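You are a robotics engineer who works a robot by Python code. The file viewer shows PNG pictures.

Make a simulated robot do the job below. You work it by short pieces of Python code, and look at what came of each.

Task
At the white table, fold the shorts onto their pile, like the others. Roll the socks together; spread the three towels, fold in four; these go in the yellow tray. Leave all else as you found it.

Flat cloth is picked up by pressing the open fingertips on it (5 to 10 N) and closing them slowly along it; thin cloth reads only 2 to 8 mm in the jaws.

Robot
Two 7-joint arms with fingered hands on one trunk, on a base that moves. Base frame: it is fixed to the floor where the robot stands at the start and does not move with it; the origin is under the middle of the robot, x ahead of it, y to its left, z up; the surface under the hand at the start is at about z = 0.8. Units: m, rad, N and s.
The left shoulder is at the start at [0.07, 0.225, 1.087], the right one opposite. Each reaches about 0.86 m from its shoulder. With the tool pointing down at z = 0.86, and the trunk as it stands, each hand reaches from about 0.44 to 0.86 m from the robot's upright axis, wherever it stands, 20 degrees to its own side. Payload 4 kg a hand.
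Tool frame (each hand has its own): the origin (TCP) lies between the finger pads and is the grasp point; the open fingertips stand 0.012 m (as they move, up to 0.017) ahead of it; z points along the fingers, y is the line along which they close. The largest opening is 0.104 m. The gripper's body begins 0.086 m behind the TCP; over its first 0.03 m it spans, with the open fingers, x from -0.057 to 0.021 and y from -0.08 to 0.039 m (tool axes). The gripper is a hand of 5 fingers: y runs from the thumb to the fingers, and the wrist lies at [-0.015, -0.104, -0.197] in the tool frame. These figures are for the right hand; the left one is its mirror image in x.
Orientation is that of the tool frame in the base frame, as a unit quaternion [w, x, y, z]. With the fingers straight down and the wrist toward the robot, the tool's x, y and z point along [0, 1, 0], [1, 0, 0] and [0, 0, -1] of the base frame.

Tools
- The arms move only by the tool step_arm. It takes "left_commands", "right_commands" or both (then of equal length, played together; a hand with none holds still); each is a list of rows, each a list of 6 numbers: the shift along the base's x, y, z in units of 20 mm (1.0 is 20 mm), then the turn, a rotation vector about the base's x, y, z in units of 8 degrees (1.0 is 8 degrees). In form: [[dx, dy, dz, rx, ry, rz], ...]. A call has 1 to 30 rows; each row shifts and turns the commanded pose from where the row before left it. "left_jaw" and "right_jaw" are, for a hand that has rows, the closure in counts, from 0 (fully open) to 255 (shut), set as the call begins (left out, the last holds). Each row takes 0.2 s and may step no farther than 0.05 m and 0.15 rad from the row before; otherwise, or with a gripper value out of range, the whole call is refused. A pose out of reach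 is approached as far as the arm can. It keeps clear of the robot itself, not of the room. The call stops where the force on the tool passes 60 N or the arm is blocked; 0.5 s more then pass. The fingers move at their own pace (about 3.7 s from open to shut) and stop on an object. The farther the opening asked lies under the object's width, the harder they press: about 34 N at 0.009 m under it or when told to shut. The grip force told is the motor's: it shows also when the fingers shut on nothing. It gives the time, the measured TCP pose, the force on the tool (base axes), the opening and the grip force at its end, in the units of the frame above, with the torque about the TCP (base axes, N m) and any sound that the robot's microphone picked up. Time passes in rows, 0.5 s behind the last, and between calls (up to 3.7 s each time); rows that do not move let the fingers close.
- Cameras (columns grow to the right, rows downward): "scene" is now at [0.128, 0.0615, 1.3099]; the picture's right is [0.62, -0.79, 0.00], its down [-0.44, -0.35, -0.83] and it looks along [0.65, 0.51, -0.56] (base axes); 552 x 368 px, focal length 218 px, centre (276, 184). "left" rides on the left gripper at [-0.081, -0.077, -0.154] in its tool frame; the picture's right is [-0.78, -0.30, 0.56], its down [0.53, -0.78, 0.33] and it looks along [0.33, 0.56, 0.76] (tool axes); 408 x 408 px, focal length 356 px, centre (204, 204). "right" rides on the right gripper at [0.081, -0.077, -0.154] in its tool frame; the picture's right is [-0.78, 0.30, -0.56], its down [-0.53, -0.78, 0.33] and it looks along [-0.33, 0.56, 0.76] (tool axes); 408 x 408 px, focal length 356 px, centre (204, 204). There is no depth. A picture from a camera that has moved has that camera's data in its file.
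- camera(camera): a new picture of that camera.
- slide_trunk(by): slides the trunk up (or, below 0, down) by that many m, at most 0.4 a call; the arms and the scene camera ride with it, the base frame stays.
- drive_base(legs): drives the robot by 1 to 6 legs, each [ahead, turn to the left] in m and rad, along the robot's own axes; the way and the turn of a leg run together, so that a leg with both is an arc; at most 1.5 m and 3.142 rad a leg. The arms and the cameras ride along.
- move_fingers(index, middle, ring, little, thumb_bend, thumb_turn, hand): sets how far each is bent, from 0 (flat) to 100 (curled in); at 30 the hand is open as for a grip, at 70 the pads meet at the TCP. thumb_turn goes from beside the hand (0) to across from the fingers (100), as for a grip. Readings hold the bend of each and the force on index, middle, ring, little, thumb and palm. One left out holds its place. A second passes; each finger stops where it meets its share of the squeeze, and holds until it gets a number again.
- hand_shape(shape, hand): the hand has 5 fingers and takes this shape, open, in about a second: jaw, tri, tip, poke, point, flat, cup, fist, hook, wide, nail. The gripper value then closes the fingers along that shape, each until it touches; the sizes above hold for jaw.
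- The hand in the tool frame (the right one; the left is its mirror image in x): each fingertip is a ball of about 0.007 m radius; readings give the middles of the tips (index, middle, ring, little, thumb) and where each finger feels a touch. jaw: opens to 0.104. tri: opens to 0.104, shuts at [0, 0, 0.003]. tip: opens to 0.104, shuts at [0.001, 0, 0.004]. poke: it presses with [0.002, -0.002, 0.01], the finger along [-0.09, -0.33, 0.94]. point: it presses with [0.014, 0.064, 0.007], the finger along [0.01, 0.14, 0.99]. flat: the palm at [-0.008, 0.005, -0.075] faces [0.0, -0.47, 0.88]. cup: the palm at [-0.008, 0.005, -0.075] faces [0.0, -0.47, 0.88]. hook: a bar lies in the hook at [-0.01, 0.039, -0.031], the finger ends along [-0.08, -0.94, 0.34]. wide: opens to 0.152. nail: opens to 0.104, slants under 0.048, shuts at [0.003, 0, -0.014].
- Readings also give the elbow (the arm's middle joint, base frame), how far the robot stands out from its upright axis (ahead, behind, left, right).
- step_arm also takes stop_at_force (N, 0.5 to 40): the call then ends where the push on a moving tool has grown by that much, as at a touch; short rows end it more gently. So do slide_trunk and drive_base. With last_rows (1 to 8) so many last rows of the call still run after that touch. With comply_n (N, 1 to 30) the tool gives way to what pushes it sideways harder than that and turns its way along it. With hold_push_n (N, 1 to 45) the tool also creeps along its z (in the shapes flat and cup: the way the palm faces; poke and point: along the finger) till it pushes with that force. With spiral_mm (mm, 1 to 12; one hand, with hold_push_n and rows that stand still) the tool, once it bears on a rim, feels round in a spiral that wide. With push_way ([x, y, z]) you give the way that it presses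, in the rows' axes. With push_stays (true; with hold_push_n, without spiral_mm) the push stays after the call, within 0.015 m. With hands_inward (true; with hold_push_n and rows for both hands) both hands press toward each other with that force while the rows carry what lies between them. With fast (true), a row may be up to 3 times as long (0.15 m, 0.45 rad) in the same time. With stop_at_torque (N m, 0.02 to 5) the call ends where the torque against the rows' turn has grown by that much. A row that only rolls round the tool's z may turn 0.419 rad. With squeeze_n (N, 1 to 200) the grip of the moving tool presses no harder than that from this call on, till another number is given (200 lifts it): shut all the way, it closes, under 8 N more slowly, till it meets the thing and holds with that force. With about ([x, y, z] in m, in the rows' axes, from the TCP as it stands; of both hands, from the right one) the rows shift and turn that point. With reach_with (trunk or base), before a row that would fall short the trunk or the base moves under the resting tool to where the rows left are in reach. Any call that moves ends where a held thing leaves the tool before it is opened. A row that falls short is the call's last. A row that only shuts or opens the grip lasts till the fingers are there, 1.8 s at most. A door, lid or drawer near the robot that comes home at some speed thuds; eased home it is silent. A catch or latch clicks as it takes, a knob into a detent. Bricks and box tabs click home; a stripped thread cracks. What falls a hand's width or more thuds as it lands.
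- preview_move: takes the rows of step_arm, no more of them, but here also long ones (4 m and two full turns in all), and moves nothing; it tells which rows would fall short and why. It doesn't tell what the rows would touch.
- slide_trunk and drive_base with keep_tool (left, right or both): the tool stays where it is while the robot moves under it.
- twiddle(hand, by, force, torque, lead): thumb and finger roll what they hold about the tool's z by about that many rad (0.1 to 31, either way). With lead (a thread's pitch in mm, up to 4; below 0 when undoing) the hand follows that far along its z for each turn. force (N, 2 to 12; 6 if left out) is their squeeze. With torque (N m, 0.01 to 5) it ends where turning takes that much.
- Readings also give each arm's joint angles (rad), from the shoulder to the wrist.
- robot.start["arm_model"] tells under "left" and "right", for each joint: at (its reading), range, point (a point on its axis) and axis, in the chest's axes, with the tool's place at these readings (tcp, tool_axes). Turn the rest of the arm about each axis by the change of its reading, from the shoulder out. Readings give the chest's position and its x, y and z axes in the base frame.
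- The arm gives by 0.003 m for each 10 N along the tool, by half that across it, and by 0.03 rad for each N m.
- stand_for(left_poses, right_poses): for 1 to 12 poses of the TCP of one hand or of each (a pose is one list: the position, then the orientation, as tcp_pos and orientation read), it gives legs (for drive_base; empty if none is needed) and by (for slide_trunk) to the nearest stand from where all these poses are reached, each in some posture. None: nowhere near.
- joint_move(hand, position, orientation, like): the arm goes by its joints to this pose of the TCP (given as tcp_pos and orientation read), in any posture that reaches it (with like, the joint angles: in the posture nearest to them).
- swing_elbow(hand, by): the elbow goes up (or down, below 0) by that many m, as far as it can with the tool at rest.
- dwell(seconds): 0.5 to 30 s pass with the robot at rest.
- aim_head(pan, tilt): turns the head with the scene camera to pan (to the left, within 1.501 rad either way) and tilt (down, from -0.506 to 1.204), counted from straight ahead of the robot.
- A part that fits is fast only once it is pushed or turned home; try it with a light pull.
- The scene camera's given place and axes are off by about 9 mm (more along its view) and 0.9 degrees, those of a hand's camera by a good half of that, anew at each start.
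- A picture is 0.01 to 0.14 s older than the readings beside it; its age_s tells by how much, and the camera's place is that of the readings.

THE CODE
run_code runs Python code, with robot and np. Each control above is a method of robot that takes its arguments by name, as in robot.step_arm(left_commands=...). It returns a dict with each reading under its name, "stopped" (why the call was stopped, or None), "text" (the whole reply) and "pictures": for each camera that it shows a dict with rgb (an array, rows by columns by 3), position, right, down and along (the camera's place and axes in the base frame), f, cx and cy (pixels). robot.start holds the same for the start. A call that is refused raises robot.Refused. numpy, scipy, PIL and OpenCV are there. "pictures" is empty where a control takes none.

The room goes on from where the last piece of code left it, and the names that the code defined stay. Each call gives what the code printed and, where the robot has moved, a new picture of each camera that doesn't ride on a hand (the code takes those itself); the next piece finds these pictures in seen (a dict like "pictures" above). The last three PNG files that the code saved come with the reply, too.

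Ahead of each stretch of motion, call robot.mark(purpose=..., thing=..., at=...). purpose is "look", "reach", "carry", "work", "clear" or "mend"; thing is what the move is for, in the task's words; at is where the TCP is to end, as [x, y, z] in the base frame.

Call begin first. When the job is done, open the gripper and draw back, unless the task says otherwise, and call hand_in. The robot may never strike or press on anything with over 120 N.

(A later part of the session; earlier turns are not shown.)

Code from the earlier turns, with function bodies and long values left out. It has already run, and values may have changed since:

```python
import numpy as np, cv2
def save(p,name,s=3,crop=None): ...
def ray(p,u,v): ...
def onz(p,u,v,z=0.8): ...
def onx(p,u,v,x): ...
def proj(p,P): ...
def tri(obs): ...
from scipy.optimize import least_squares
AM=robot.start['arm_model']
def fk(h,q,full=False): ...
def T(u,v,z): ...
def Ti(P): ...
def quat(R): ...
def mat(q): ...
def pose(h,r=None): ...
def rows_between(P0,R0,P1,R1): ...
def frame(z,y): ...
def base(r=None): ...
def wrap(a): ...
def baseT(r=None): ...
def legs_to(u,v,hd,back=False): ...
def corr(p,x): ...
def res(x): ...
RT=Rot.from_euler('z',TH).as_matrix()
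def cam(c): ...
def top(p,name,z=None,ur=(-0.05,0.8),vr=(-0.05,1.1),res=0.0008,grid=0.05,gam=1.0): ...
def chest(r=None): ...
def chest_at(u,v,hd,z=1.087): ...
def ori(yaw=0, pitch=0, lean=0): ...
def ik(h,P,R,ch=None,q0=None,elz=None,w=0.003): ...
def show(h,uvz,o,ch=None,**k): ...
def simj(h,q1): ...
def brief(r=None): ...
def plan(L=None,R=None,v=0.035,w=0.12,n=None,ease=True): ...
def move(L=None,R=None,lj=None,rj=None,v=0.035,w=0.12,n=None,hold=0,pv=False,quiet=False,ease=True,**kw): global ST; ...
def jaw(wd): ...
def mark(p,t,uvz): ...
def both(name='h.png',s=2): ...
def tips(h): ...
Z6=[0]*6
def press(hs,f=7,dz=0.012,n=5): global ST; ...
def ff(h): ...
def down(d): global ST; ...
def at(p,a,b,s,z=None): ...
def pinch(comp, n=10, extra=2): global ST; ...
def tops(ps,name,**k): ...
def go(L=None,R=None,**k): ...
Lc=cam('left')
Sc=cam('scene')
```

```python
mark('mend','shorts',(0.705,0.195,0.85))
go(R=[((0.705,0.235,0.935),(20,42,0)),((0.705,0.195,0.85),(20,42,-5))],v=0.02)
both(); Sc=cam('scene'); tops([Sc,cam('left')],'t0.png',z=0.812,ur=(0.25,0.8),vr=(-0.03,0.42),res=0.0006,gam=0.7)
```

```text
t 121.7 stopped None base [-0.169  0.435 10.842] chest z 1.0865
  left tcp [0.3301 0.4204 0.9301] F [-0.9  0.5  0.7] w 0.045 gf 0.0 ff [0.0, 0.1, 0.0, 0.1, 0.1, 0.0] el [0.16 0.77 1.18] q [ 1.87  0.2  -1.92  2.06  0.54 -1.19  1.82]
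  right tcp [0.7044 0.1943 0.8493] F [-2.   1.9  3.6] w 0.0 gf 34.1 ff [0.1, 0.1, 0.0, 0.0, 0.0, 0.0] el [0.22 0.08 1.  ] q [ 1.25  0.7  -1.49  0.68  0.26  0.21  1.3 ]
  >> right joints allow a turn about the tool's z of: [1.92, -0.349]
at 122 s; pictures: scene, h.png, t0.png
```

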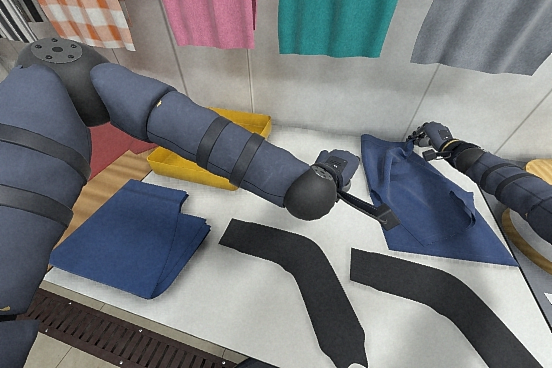

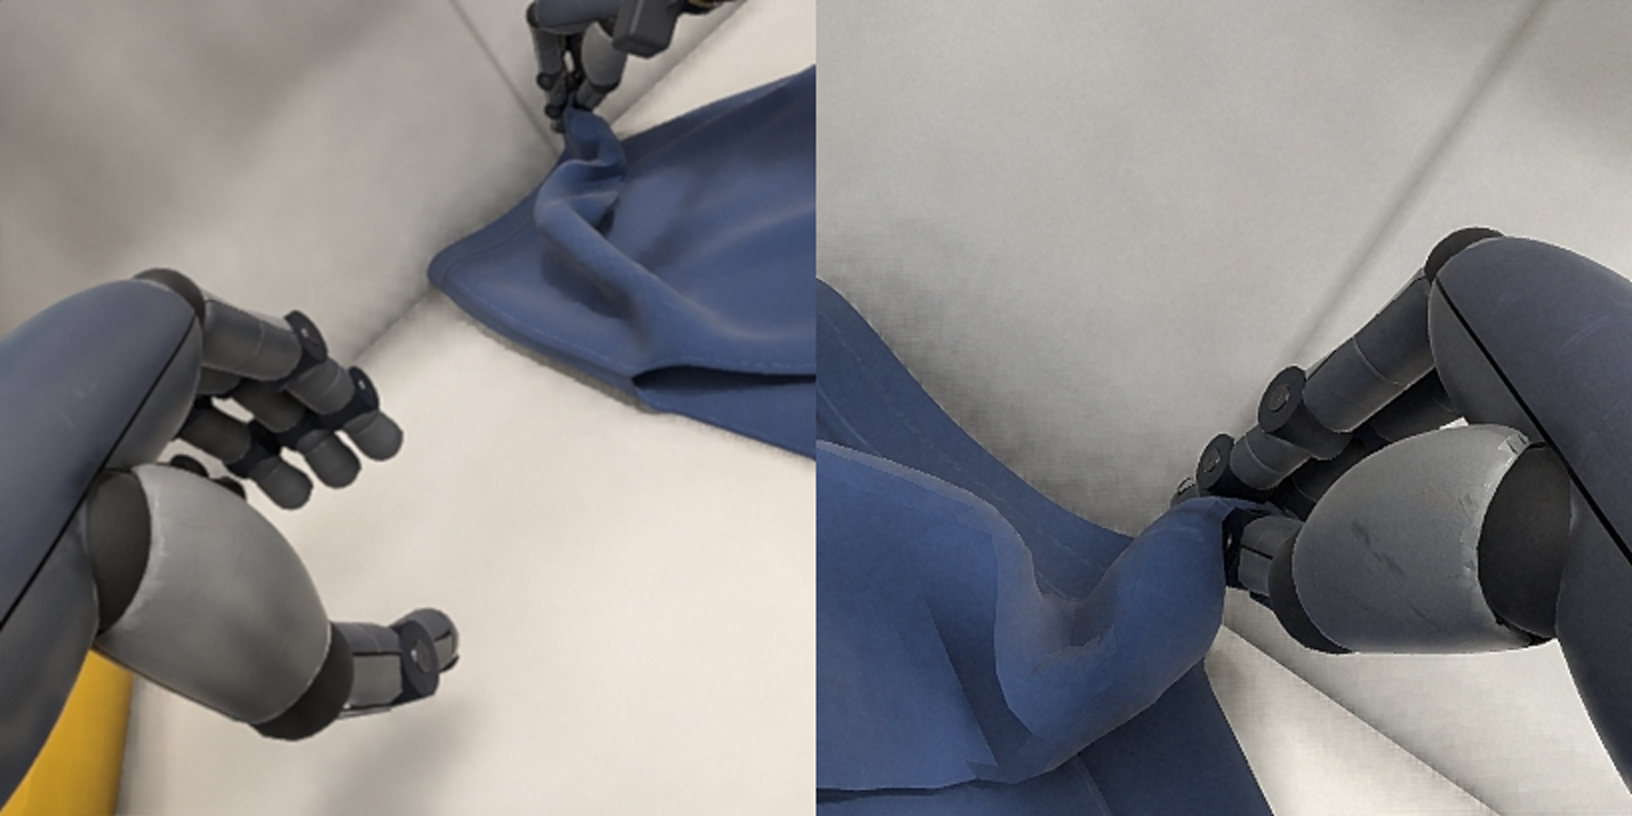

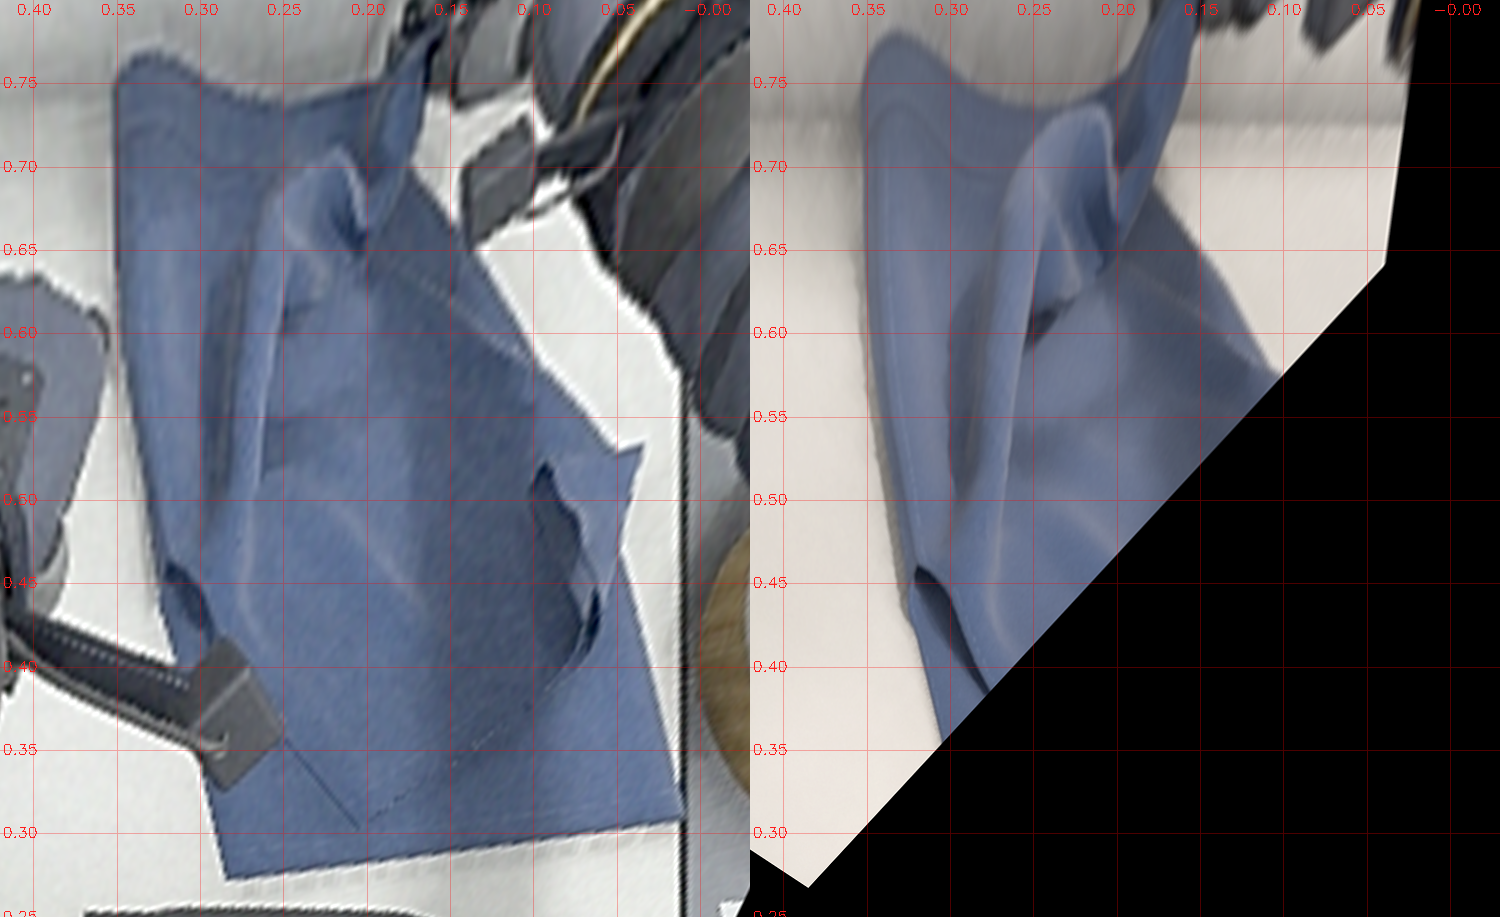

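```python
mark('mend','shorts',(0.38,0.03,0.95))
ST=robot.step_arm(right_commands=[Z6]*5,right_jaw=jaw(0.04))
go(R=[((0.69,0.15,0.86),(18,38,-5)),((0.60,0.09,0.93),(10,20,0)),((0.39,0.02,0.95),(0,0,0))],v=0.03,rj=jaw(0.05))
both(); Sc=cam('scene'); tops([Sc,cam('right')],'t0.png',z=0.812,ur=(0.25,0.8),vr=(-0.03,0.42),res=0.0006,gam=0.7)
```

```text
t 129.8 stopped None base [-0.169  0.435 10.842] chest z 1.0869
  left tcp [0.3299 0.4202 0.9299] F [-0.2 -1.3  0.7] w 0.045 gf 0.1 ff [0.0, 0.0, 0.0, 0.0, 0.1, 0.1] el [0.16 0.77 1.18] q [ 1.87  0.2  -1.92  2.06  0.54 -1.19  1.82]
  right tcp [0.3923 0.0189 0.9472] F [-1.7 -0.3  2.7] w 0.0487 gf 0.0 ff [0.0, 0.0, 0.1, 0.1, 0.1, 0.0] el [0.13 0.05 0.88] q [ 0.59  0.64  0.48  1.83 -2.6   2.    3.01]
  >> right joints allow a turn about the tool's z of: [0.0, -1.745]
at 130 s; pictures: scene, h.png, t0.png
```

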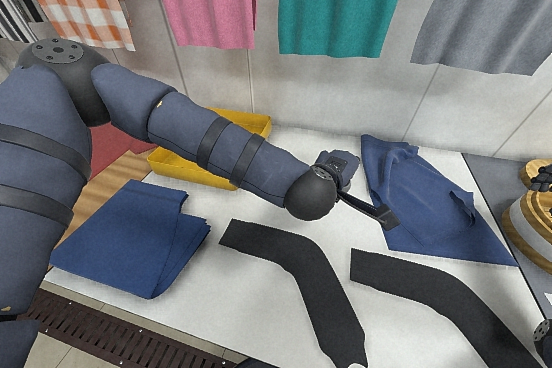

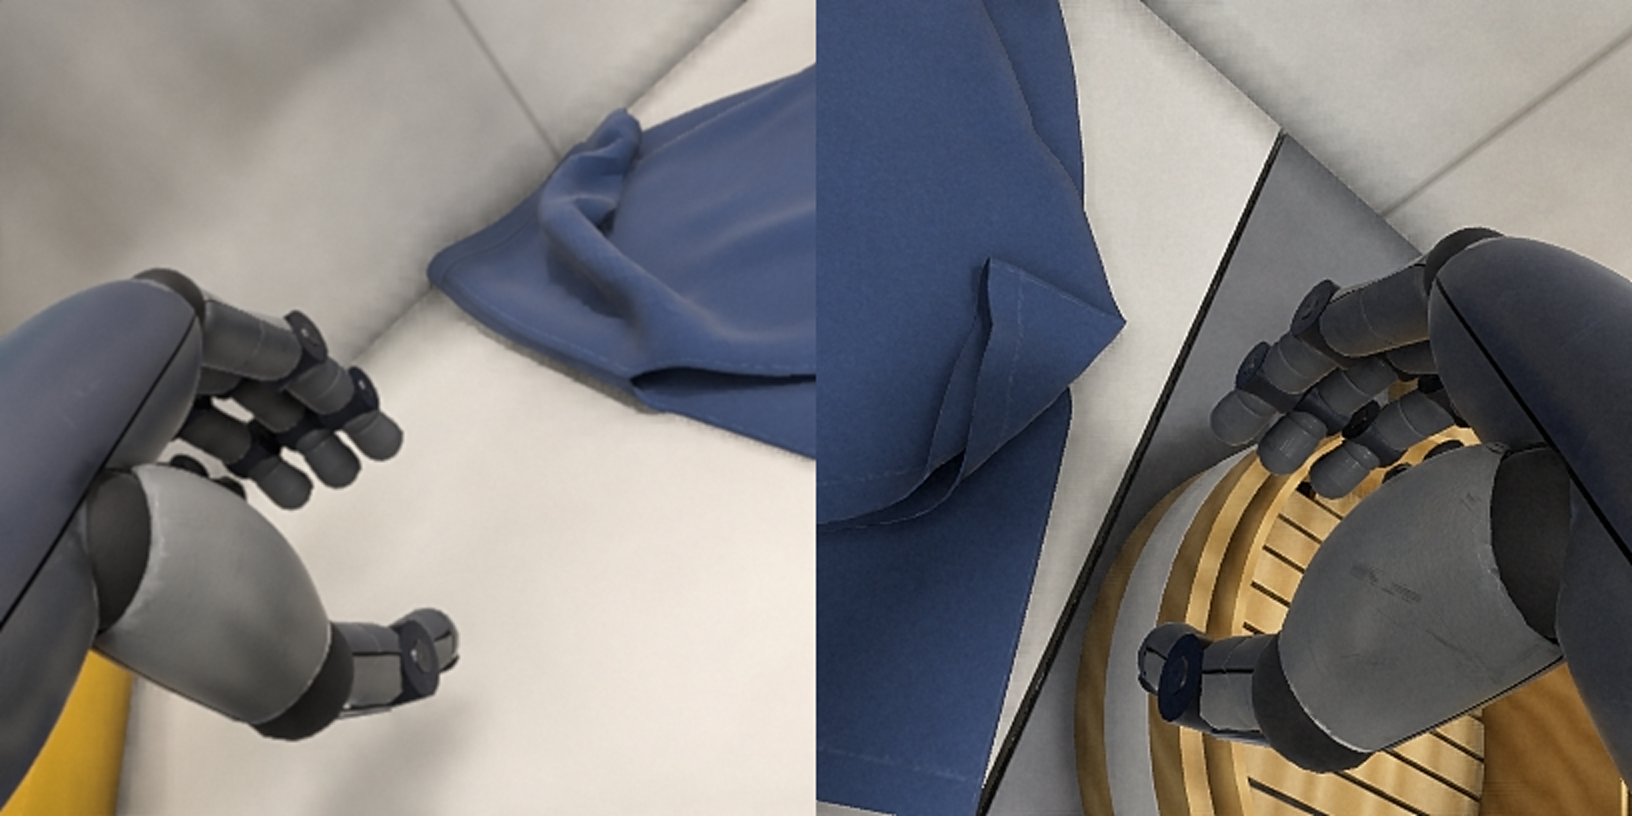

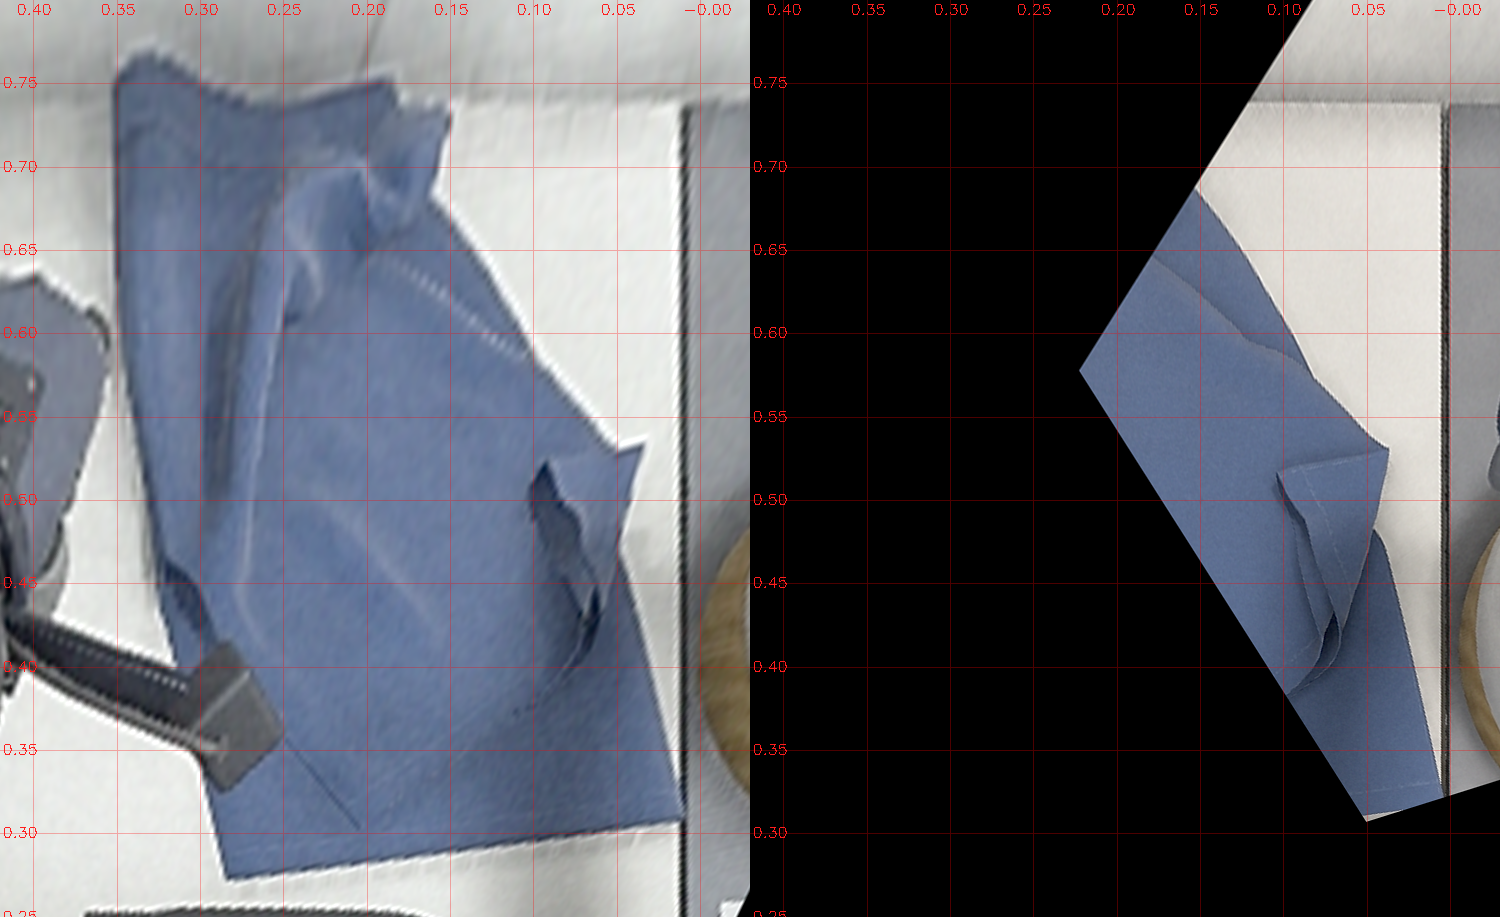

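```python
def simj(h,q1,n=11):
    q0=np.array(ST[h+'_joint angles']); c,C=chest(); sg=1 if h=='right' else -1
    for s in np.linspace(0,1,n):
        p,Q,pts=fk(h,q0+(q1-q0)*s,True); print('  %.2f'%s,'tcp',Ti(C@p+c).round(2),'cam',Ti(C@(p+Q@np.array([sg*0.081,-0.077,-0.154]))+c).round(2),'wr',Ti(C@pts[5]+c).round(2),'el',Ti(C@pts[3]+c).round(2))
qr=show('right',(0.36,0.02,0.99),(0,0,0),elz=1.1); simj('right',qr)
```

```text
right (0.36, 0.02, 0.99) (0, 0, 0) q [ 1.37  1.67 -1.07  1.91  1.42 -1.26  0.45] err 0.000 elb [-0.02 -0.1   1.1 ] wr [0.26 0.01 1.19]
  0.00 tcp [0.39 0.02 0.95] cam [0.32 0.1  1.1 ] wr [0.29 0.   1.14] el [0.13 0.05 0.88]
  0.10 tcp [0.45 0.09 1.03] cam [0.29 0.12 1.13] wr [0.29 0.03 1.18] el [0.13 0.03 0.91]
  0.20 tcp [0.45 0.18 1.11] cam [0.27 0.14 1.15] wr [0.29 0.05 1.21] el [0.14 0.01 0.94]
  0.30 tcp [0.42 0.25 1.19] cam [0.26 0.16 1.17] wr [0.29 0.07 1.23] el [ 0.13 -0.01  0.97]
  0.40 tcp [0.39 0.28 1.26] cam [0.26 0.17 1.19] wr [0.29 0.08 1.24] el [ 0.12 -0.03  1.  ]
  0.50 tcp [0.39 0.27 1.32] cam [0.26 0.19 1.21] wr [0.29 0.09 1.24] el [ 0.11 -0.05  1.03]
  0.60 tcp [0.43 0.23 1.34] cam [0.27 0.19 1.24] wr [0.29 0.09 1.24] el [ 0.09 -0.06  1.05]
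  0.70 tcp [0.48 0.16 1.3 ] cam [0.3  0.18 1.24] wr [0.28 0.08 1.23] el [ 0.07 -0.08  1.07]
  0.80 tcp [0.5  0.09 1.21] cam [0.32 0.16 1.22] wr [0.28 0.06 1.22] el [ 0.04 -0.09  1.08]
  0.90 tcp [0.46 0.04 1.09] cam [0.32 0.13 1.18] wr [0.27 0.03 1.21] el [ 0.01 -0.1   1.09]
  1.00 tcp [0.36 0.02 0.99] cam [0.28 0.1  1.14] wr [0.26 0.01 1.19] el [-0.02 -0.1   1.1 ]
at 130 s; pictures: none, as the robot has not moved
```

```python
def ikpos(h,uvz,wr,elz,q0):
    c,C=chest(); Pc=C.T@(T(*uvz)-c); lo,hi=np.array(AM[h]['range']).T
    def f(a):
        p,Q,pts=fk(h,np.r_[a,wr],True); return np.r_[(p-Pc)*5,pts[3][2]+c[2]-elz]
    s=least_squares(f,np.array(q0[:4]),bounds=(lo[:4]+0.02,hi[:4]-0.02)); return np.r_[s.x,wr]
def jpose(h,q):
    c,C=chest(); p,Q=fk(h,q); return C@p+c,C@Q
q1=ikpos('right',(0.45,0.08,1.0),[-1.9,0.25,2.9],1.12,[1.3,1.5,-1.1,1.9]); print(q1.round(2)); simj('right',q1)
q2=ikpos('right',(0.42,0.04,0.96),[1.15,-0.7,0.5],1.1,q1); print(q2.round(2))
c,C=chest()
for s in np.linspace(0,1,9):
    p,Q,pts=fk('right',q1+(q2-q1)*s,True); print(Ti(C@p+c).round(2),(RT.T@C@Q)[:,2].round(2),Ti(C@pts[5]+c).round(2))
```

```text
[ 0.84  1.72 -0.88  1.97 -1.9   0.25  2.9 ]
  0.00 tcp [0.39 0.02 0.95] cam [0.32 0.1  1.1 ] wr [0.29 0.   1.14] el [0.13 0.05 0.88]
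  0.10 tcp [0.43 0.02 0.99] cam [0.32 0.12 1.11] wr [0.29 0.03 1.17] el [0.12 0.03 0.91]
  0.20 tcp [0.45 0.04 1.02] cam [0.32 0.13 1.12] wr [0.3  0.05 1.18] el [0.12 0.   0.93]
  0.30 tcp [0.47 0.06 1.04] cam [0.32 0.15 1.12] wr [0.3  0.06 1.19] el [ 0.11 -0.02  0.95]
  0.40 tcp [0.48 0.08 1.06] cam [0.32 0.15 1.11] wr [0.3  0.08 1.19] el [ 0.1  -0.04  0.98]
  0.50 tcp [0.49 0.1  1.06] cam [0.31 0.16 1.1 ] wr [0.3  0.08 1.18] el [ 0.09 -0.06  1.  ]
  0.60 tcp [0.49 0.11 1.05] cam [0.31 0.16 1.09] wr [0.3  0.08 1.17] el [ 0.07 -0.07  1.03]
  0.70 tcp [0.49 0.11 1.04] cam [0.3  0.15 1.07] wr [0.3  0.08 1.15] el [ 0.05 -0.08  1.05]
  0.80 tcp [0.48 0.11 1.03] cam [0.29 0.14 1.05] wr [0.29 0.06 1.13] el [ 0.03 -0.09  1.08]
  0.90 tcp [0.47 0.1  1.01] cam [0.28 0.12 1.04] wr [0.28 0.04 1.12] el [ 0.  -0.1  1.1]
  1.00 tcp [0.45 0.08 1.  ] cam [0.26 0.1  1.03] wr [0.26 0.02 1.1 ] el [-0.03 -0.1   1.12]
[ 1.29  1.7  -1.25  1.97  1.15 -0.7   0.5 ]
[0.45 0.08 1.  ] [ 0.72 -0.13 -0.69] [0.26 0.02 1.1 ]
[0.45 0.1  1.02] [ 0.76  0.02 -0.65] [0.26 0.02 1.1 ]
[0.45 0.11 1.05] [ 0.81  0.1  -0.58] [0.26 0.02 1.1 ]
[0.46 0.1  1.08] [ 0.85  0.1  -0.52] [0.26 0.02 1.1 ]
[0.47 0.07 1.08] [ 0.86  0.04 -0.51] [0.26 0.01 1.11]
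[0.48 0.05 1.07] [ 0.82 -0.04 -0.58] [0.26 0.01 1.11]
[0.47 0.02 1.04] [ 0.71 -0.09 -0.7 ] [0.26 0.01 1.11]
[0.45 0.02 1.  ] [ 0.55 -0.08 -0.83] [0.26 0.01 1.11]
[0.42 0.04 0.96] [ 0.34 -0.01 -0.94] [0.26 0.01 1.11]
at 130 s; pictures: none, as the robot has not moved
```

```python
def jm(h,q=None,uvz=None,o=None):
    global ST
    if uvz is not None: P,R=T(*uvz),ori(*o)
    else: P,R=jpose(h,q)
    ST=robot.joint_move(hand=h,position=[float(a) for a in P],orientation=[float(a) for a in quat(R)],like=[float(a) for a in q]); brief()
mark('mend','shorts',(0.44,0.045,0.92))
jm('right',q1)
q2=show('right',(0.44,0.045,0.92),(10,10,0),elz=1.08); simj('right',q2,7)
jm('right',q2,(0.44,0.045,0.92),(10,10,0))
Rprev=cam('right'); save(Rprev,'right.png',3)
```

```text
t 133.4 stopped None base [-0.169  0.435 10.842] chest z 1.0877
  left tcp [0.3298 0.4201 0.93  ] F [-0.4 -1.8  1.3] w 0.045 gf 0.0 ff [0.1, 0.0, 0.0, 0.0, 0.1, 0.1] el [0.16 0.77 1.18] q [ 1.87  0.2  -1.92  2.06  0.53 -1.19  1.82]
  right tcp [0.4502 0.0801 1.0005] F [0.7 1.4 2.4] w 0.049 gf 0.0 ff [0.0, 0.1, 0.0, 0.0, 0.1, 0.0] el [-0.02 -0.1   1.12] q [ 0.86  1.72 -0.91  1.97 -1.91  0.25  2.9 ]
right (0.44, 0.045, 0.92) (10, 10, 0) q [ 1.18  1.56 -1.16  1.78  1.34 -0.81  0.32] err 0.000 elb [ 0.02 -0.1   1.09] wr [0.31 0.01 1.1 ]
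  0.00 tcp [0.45 0.08 1.  ] cam [0.26 0.1  1.03] wr [0.26 0.02 1.1 ] el [-0.03 -0.1   1.12]
  0.17 tcp [0.46 0.11 1.03] cam [0.27 0.11 1.04] wr [0.27 0.01 1.1 ] el [-0.02 -0.1   1.11]
  0.33 tcp [0.48 0.09 1.07] cam [0.29 0.11 1.06] wr [0.27 0.01 1.1 ] el [-0.01 -0.1   1.11]
  0.50 tcp [0.5  0.05 1.07] cam [0.32 0.11 1.07] wr [0.28 0.01 1.1 ] el [-0.01 -0.1   1.1 ]
  0.67 tcp [0.51 0.01 1.04] cam [0.34 0.1  1.07] wr [0.29 0.01 1.1 ] el [-0.   -0.1   1.09]
  0.83 tcp [0.49 0.01 0.97] cam [0.34 0.1  1.06] wr [0.3  0.01 1.1 ] el [ 0.01 -0.1   1.09]
  1.00 tcp [0.44 0.04 0.92] cam [0.32 0.11 1.06] wr [0.31 0.01 1.1 ] el [ 0.02 -0.1   1.09]
t 138.1 stopped None base [-0.169  0.435 10.842] chest z 1.0859
  left tcp [0.3298 0.4201 0.9299] F [-0.2 -1.5  2. ] w 0.045 gf 0.1 ff [0.1, 0.0, 0.0, 0.1, 0.0, 0.0] el [0.16 0.77 1.18] q [ 1.87  0.2  -1.92  2.06  0.54 -1.19  1.82]
  right tcp [0.4401 0.0449 0.9203] F [-0.2  0.4  1.7] w 0.049 gf 0.0 ff [0.1, 0.0, 0.0, 0.0, 0.1, 0.0] el [ 0.02 -0.1   1.08] q [ 0.84  1.56 -0.81  1.78  1.34 -0.82  0.32]
at 138 s; pictures: scene, right.png
```

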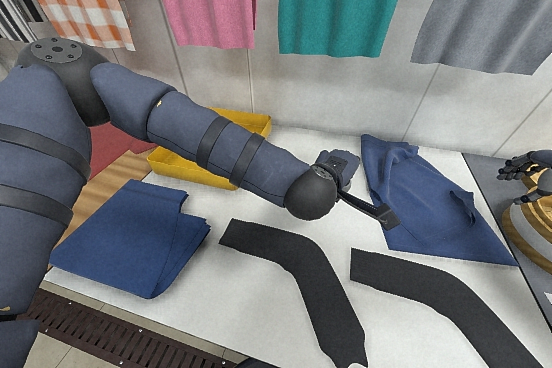

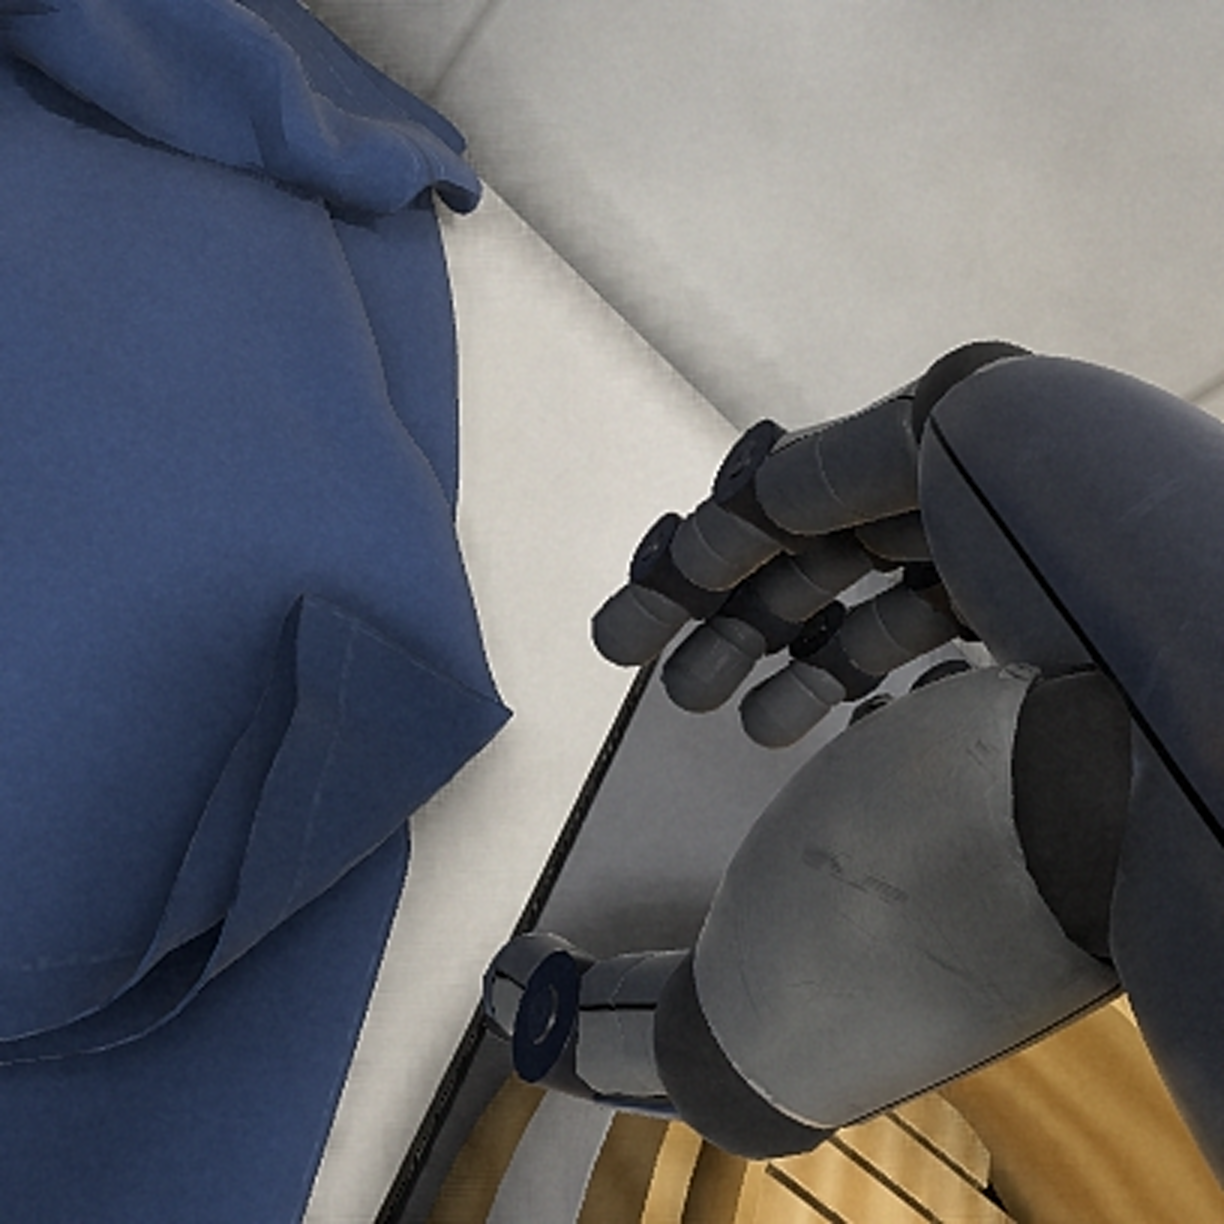

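```python
Sc=cam('scene'); Rc=cam('right')
def px(p,uvz): return proj(p,T(*uvz))[0]
for nm,a,b in [('tip',(303,595),(0.52,0.095)),('crease',(513,713),(0.533,0.035))]:
    s=px(Sc,(b[0],b[1],0.812)); X,e=tri([(Sc,*s),(Rc,a[0]/3,a[1]/3)]); print(nm,Ti(X).round(3),e)
tops([Sc,Rc],'t0.png',z=0.815,ur=(0.33,0.6),vr=(-0.03,0.2),res=0.0003,gam=0.7,grid=0.02)
```

```text
tip [0.507 0.104 0.823] [array([-0. , -0.1]), array([-0.1,  0.4])]
crease [0.529 0.038 0.815] [array([-0., -0.]), array([-0. ,  0.1])]
at 138 s; pictures: t0.png
```

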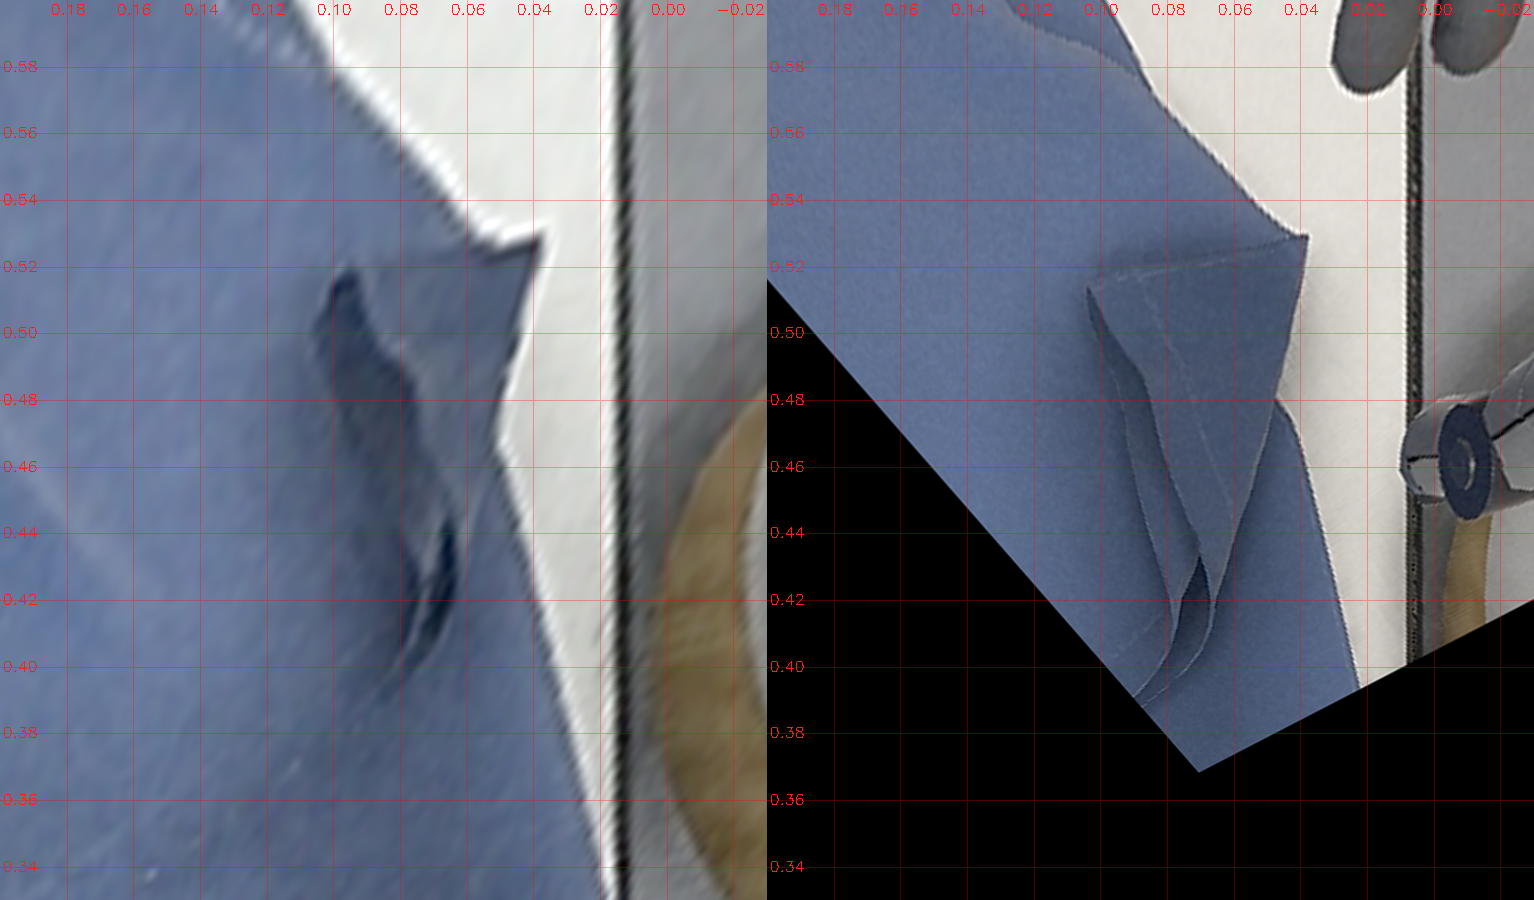

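```python
mark('mend','shorts',(0.487,0.075,0.8205))
go(R=[((0.48,0.075,0.87),(75,0,0)),((0.485,0.078,0.8205),(78,0,0))],rj=jaw(0.06),v=0.02)
print(tips('right').round(3)); both(); save(cam('scene'),'s0.png',8,crop=(350,100,552,290))
```

```text
t 141.4 stopped None base [-0.169  0.435 10.842] chest z 1.0859
  left tcp [0.3298 0.4201 0.9299] F [-0.2 -1.5  1.9] w 0.045 gf 0.0 ff [0.0, 0.1, 0.0, 0.0, 0.0, 0.0] el [0.16 0.77 1.18] q [ 1.87  0.2  -1.92  2.06  0.54 -1.19  1.82]
  right tcp [0.4845 0.0789 0.82  ] F [-2.6 -1.5  3.3] w 0.0592 gf 0.0 ff [0.1, 0.0, 0.0, 0.0, 0.0, 0.1] el [0.18 0.01 1.  ] q [ 1.08  0.92 -0.78  0.82  1.74 -1.54 -1.4 ]
  >> right joints allow a turn about the tool's z of: [4.014, -0.349]
[[0.486 0.117 0.816]
 [0.503 0.113 0.816]
 [0.518 0.11  0.82 ]
 [0.535 0.11  0.832]
 [0.476 0.041 0.817]]
at 142 s; pictures: scene, h.png, s0.png
```

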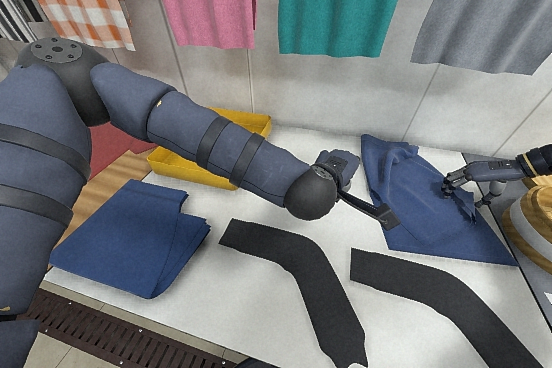

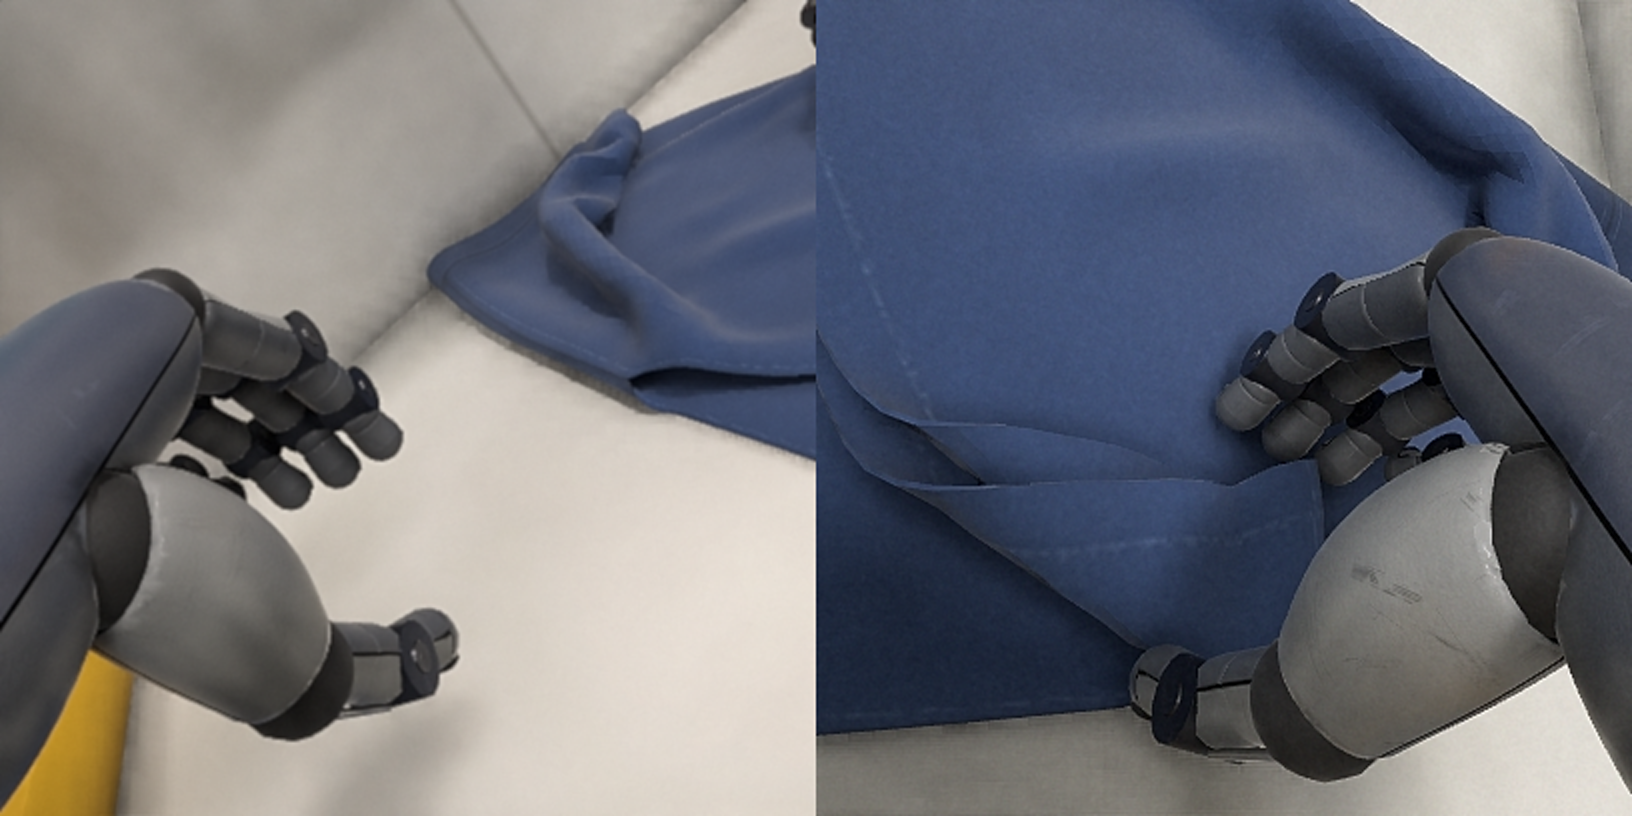

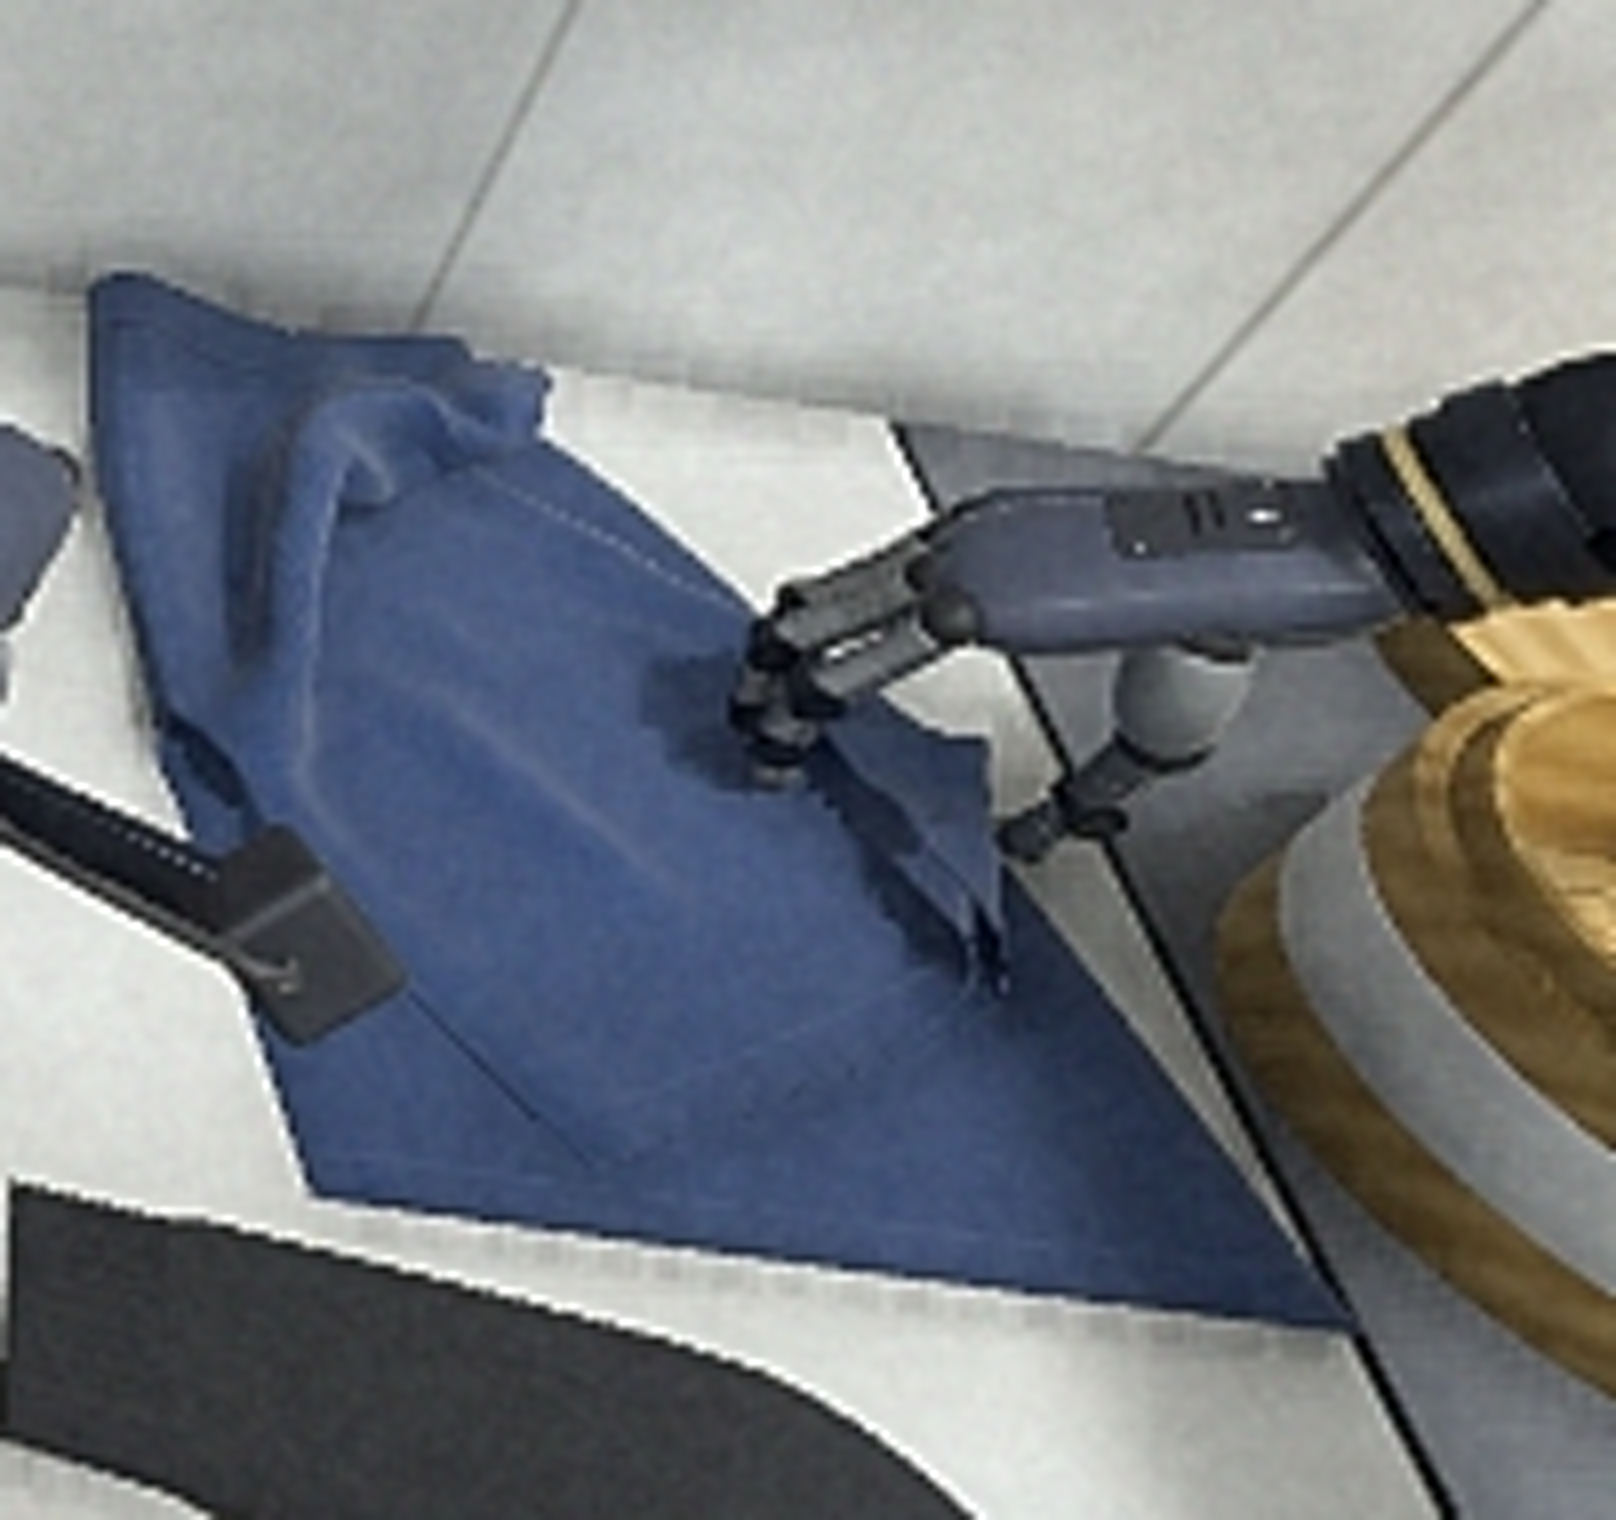

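```python
pinch({'right':-0.018},n=10); both('h0.png')
mark('mend','shorts',(0.40,0.04,0.845))
go(R=[((0.455,0.055,0.845),(70,5,0)),((0.40,0.04,0.845),(60,10,0))],v=0.015)
both(); Sc=cam('scene'); tops([Sc,cam('left')],'t0.png',z=0.812,ur=(0.25,0.8),vr=(-0.03,0.42),res=0.0006,gam=0.7)
```

```text
t 145.0 stopped None base [-0.169  0.435 10.842] chest z 1.0859
  left tcp [0.3296 0.4202 0.93  ] F [-0.3 -1.6  2.1] w 0.045 gf 0.1 ff [0.1, 0.0, 0.0, 0.0, 0.1, 0.1] el [0.16 0.77 1.18] q [ 1.87  0.2  -1.92  2.06  0.54 -1.19  1.82]
  right tcp [0.4811 0.0604 0.8205] F [-2.4 -0.9  2.7] w 0.0 gf 33.7 ff [0.1, 0.0, 0.0, 0.0, 0.1, 0.1] el [0.17 0.01 1.  ] q [ 1.09  0.93 -0.78  0.77  1.74 -1.56 -1.45]
  >> right joints allow a turn about the tool's z of: [4.014, -0.349]
t 147.0 stopped None base [-0.169  0.435 10.842] chest z 1.086
  left tcp [0.3298 0.4202 0.9299] F [-0.8 -0.8  1.3] w 0.045 gf 0.1 ff [0.1, 0.0, 0.0, 0.1, 0.0, 0.0] el [0.16 0.77 1.18] q [ 1.87  0.2  -1.92  2.06  0.54 -1.19  1.82]
  right tcp [0.4011 0.0404 0.8442] F [1.2 1.2 0.9] w 0.0 gf 34.4 ff [0.1, 0.0, 0.0, 0.0, 0.0, 0.0] el [ 0.04 -0.09  1.04] q [ 0.58  1.43 -0.65  1.37  2.22 -1.1  -1.2 ]
  >> right joints allow a turn about the tool's z of: [0.698, -2.094]
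at 147 s; pictures: scene, h0.png, h.png, t0.png
```

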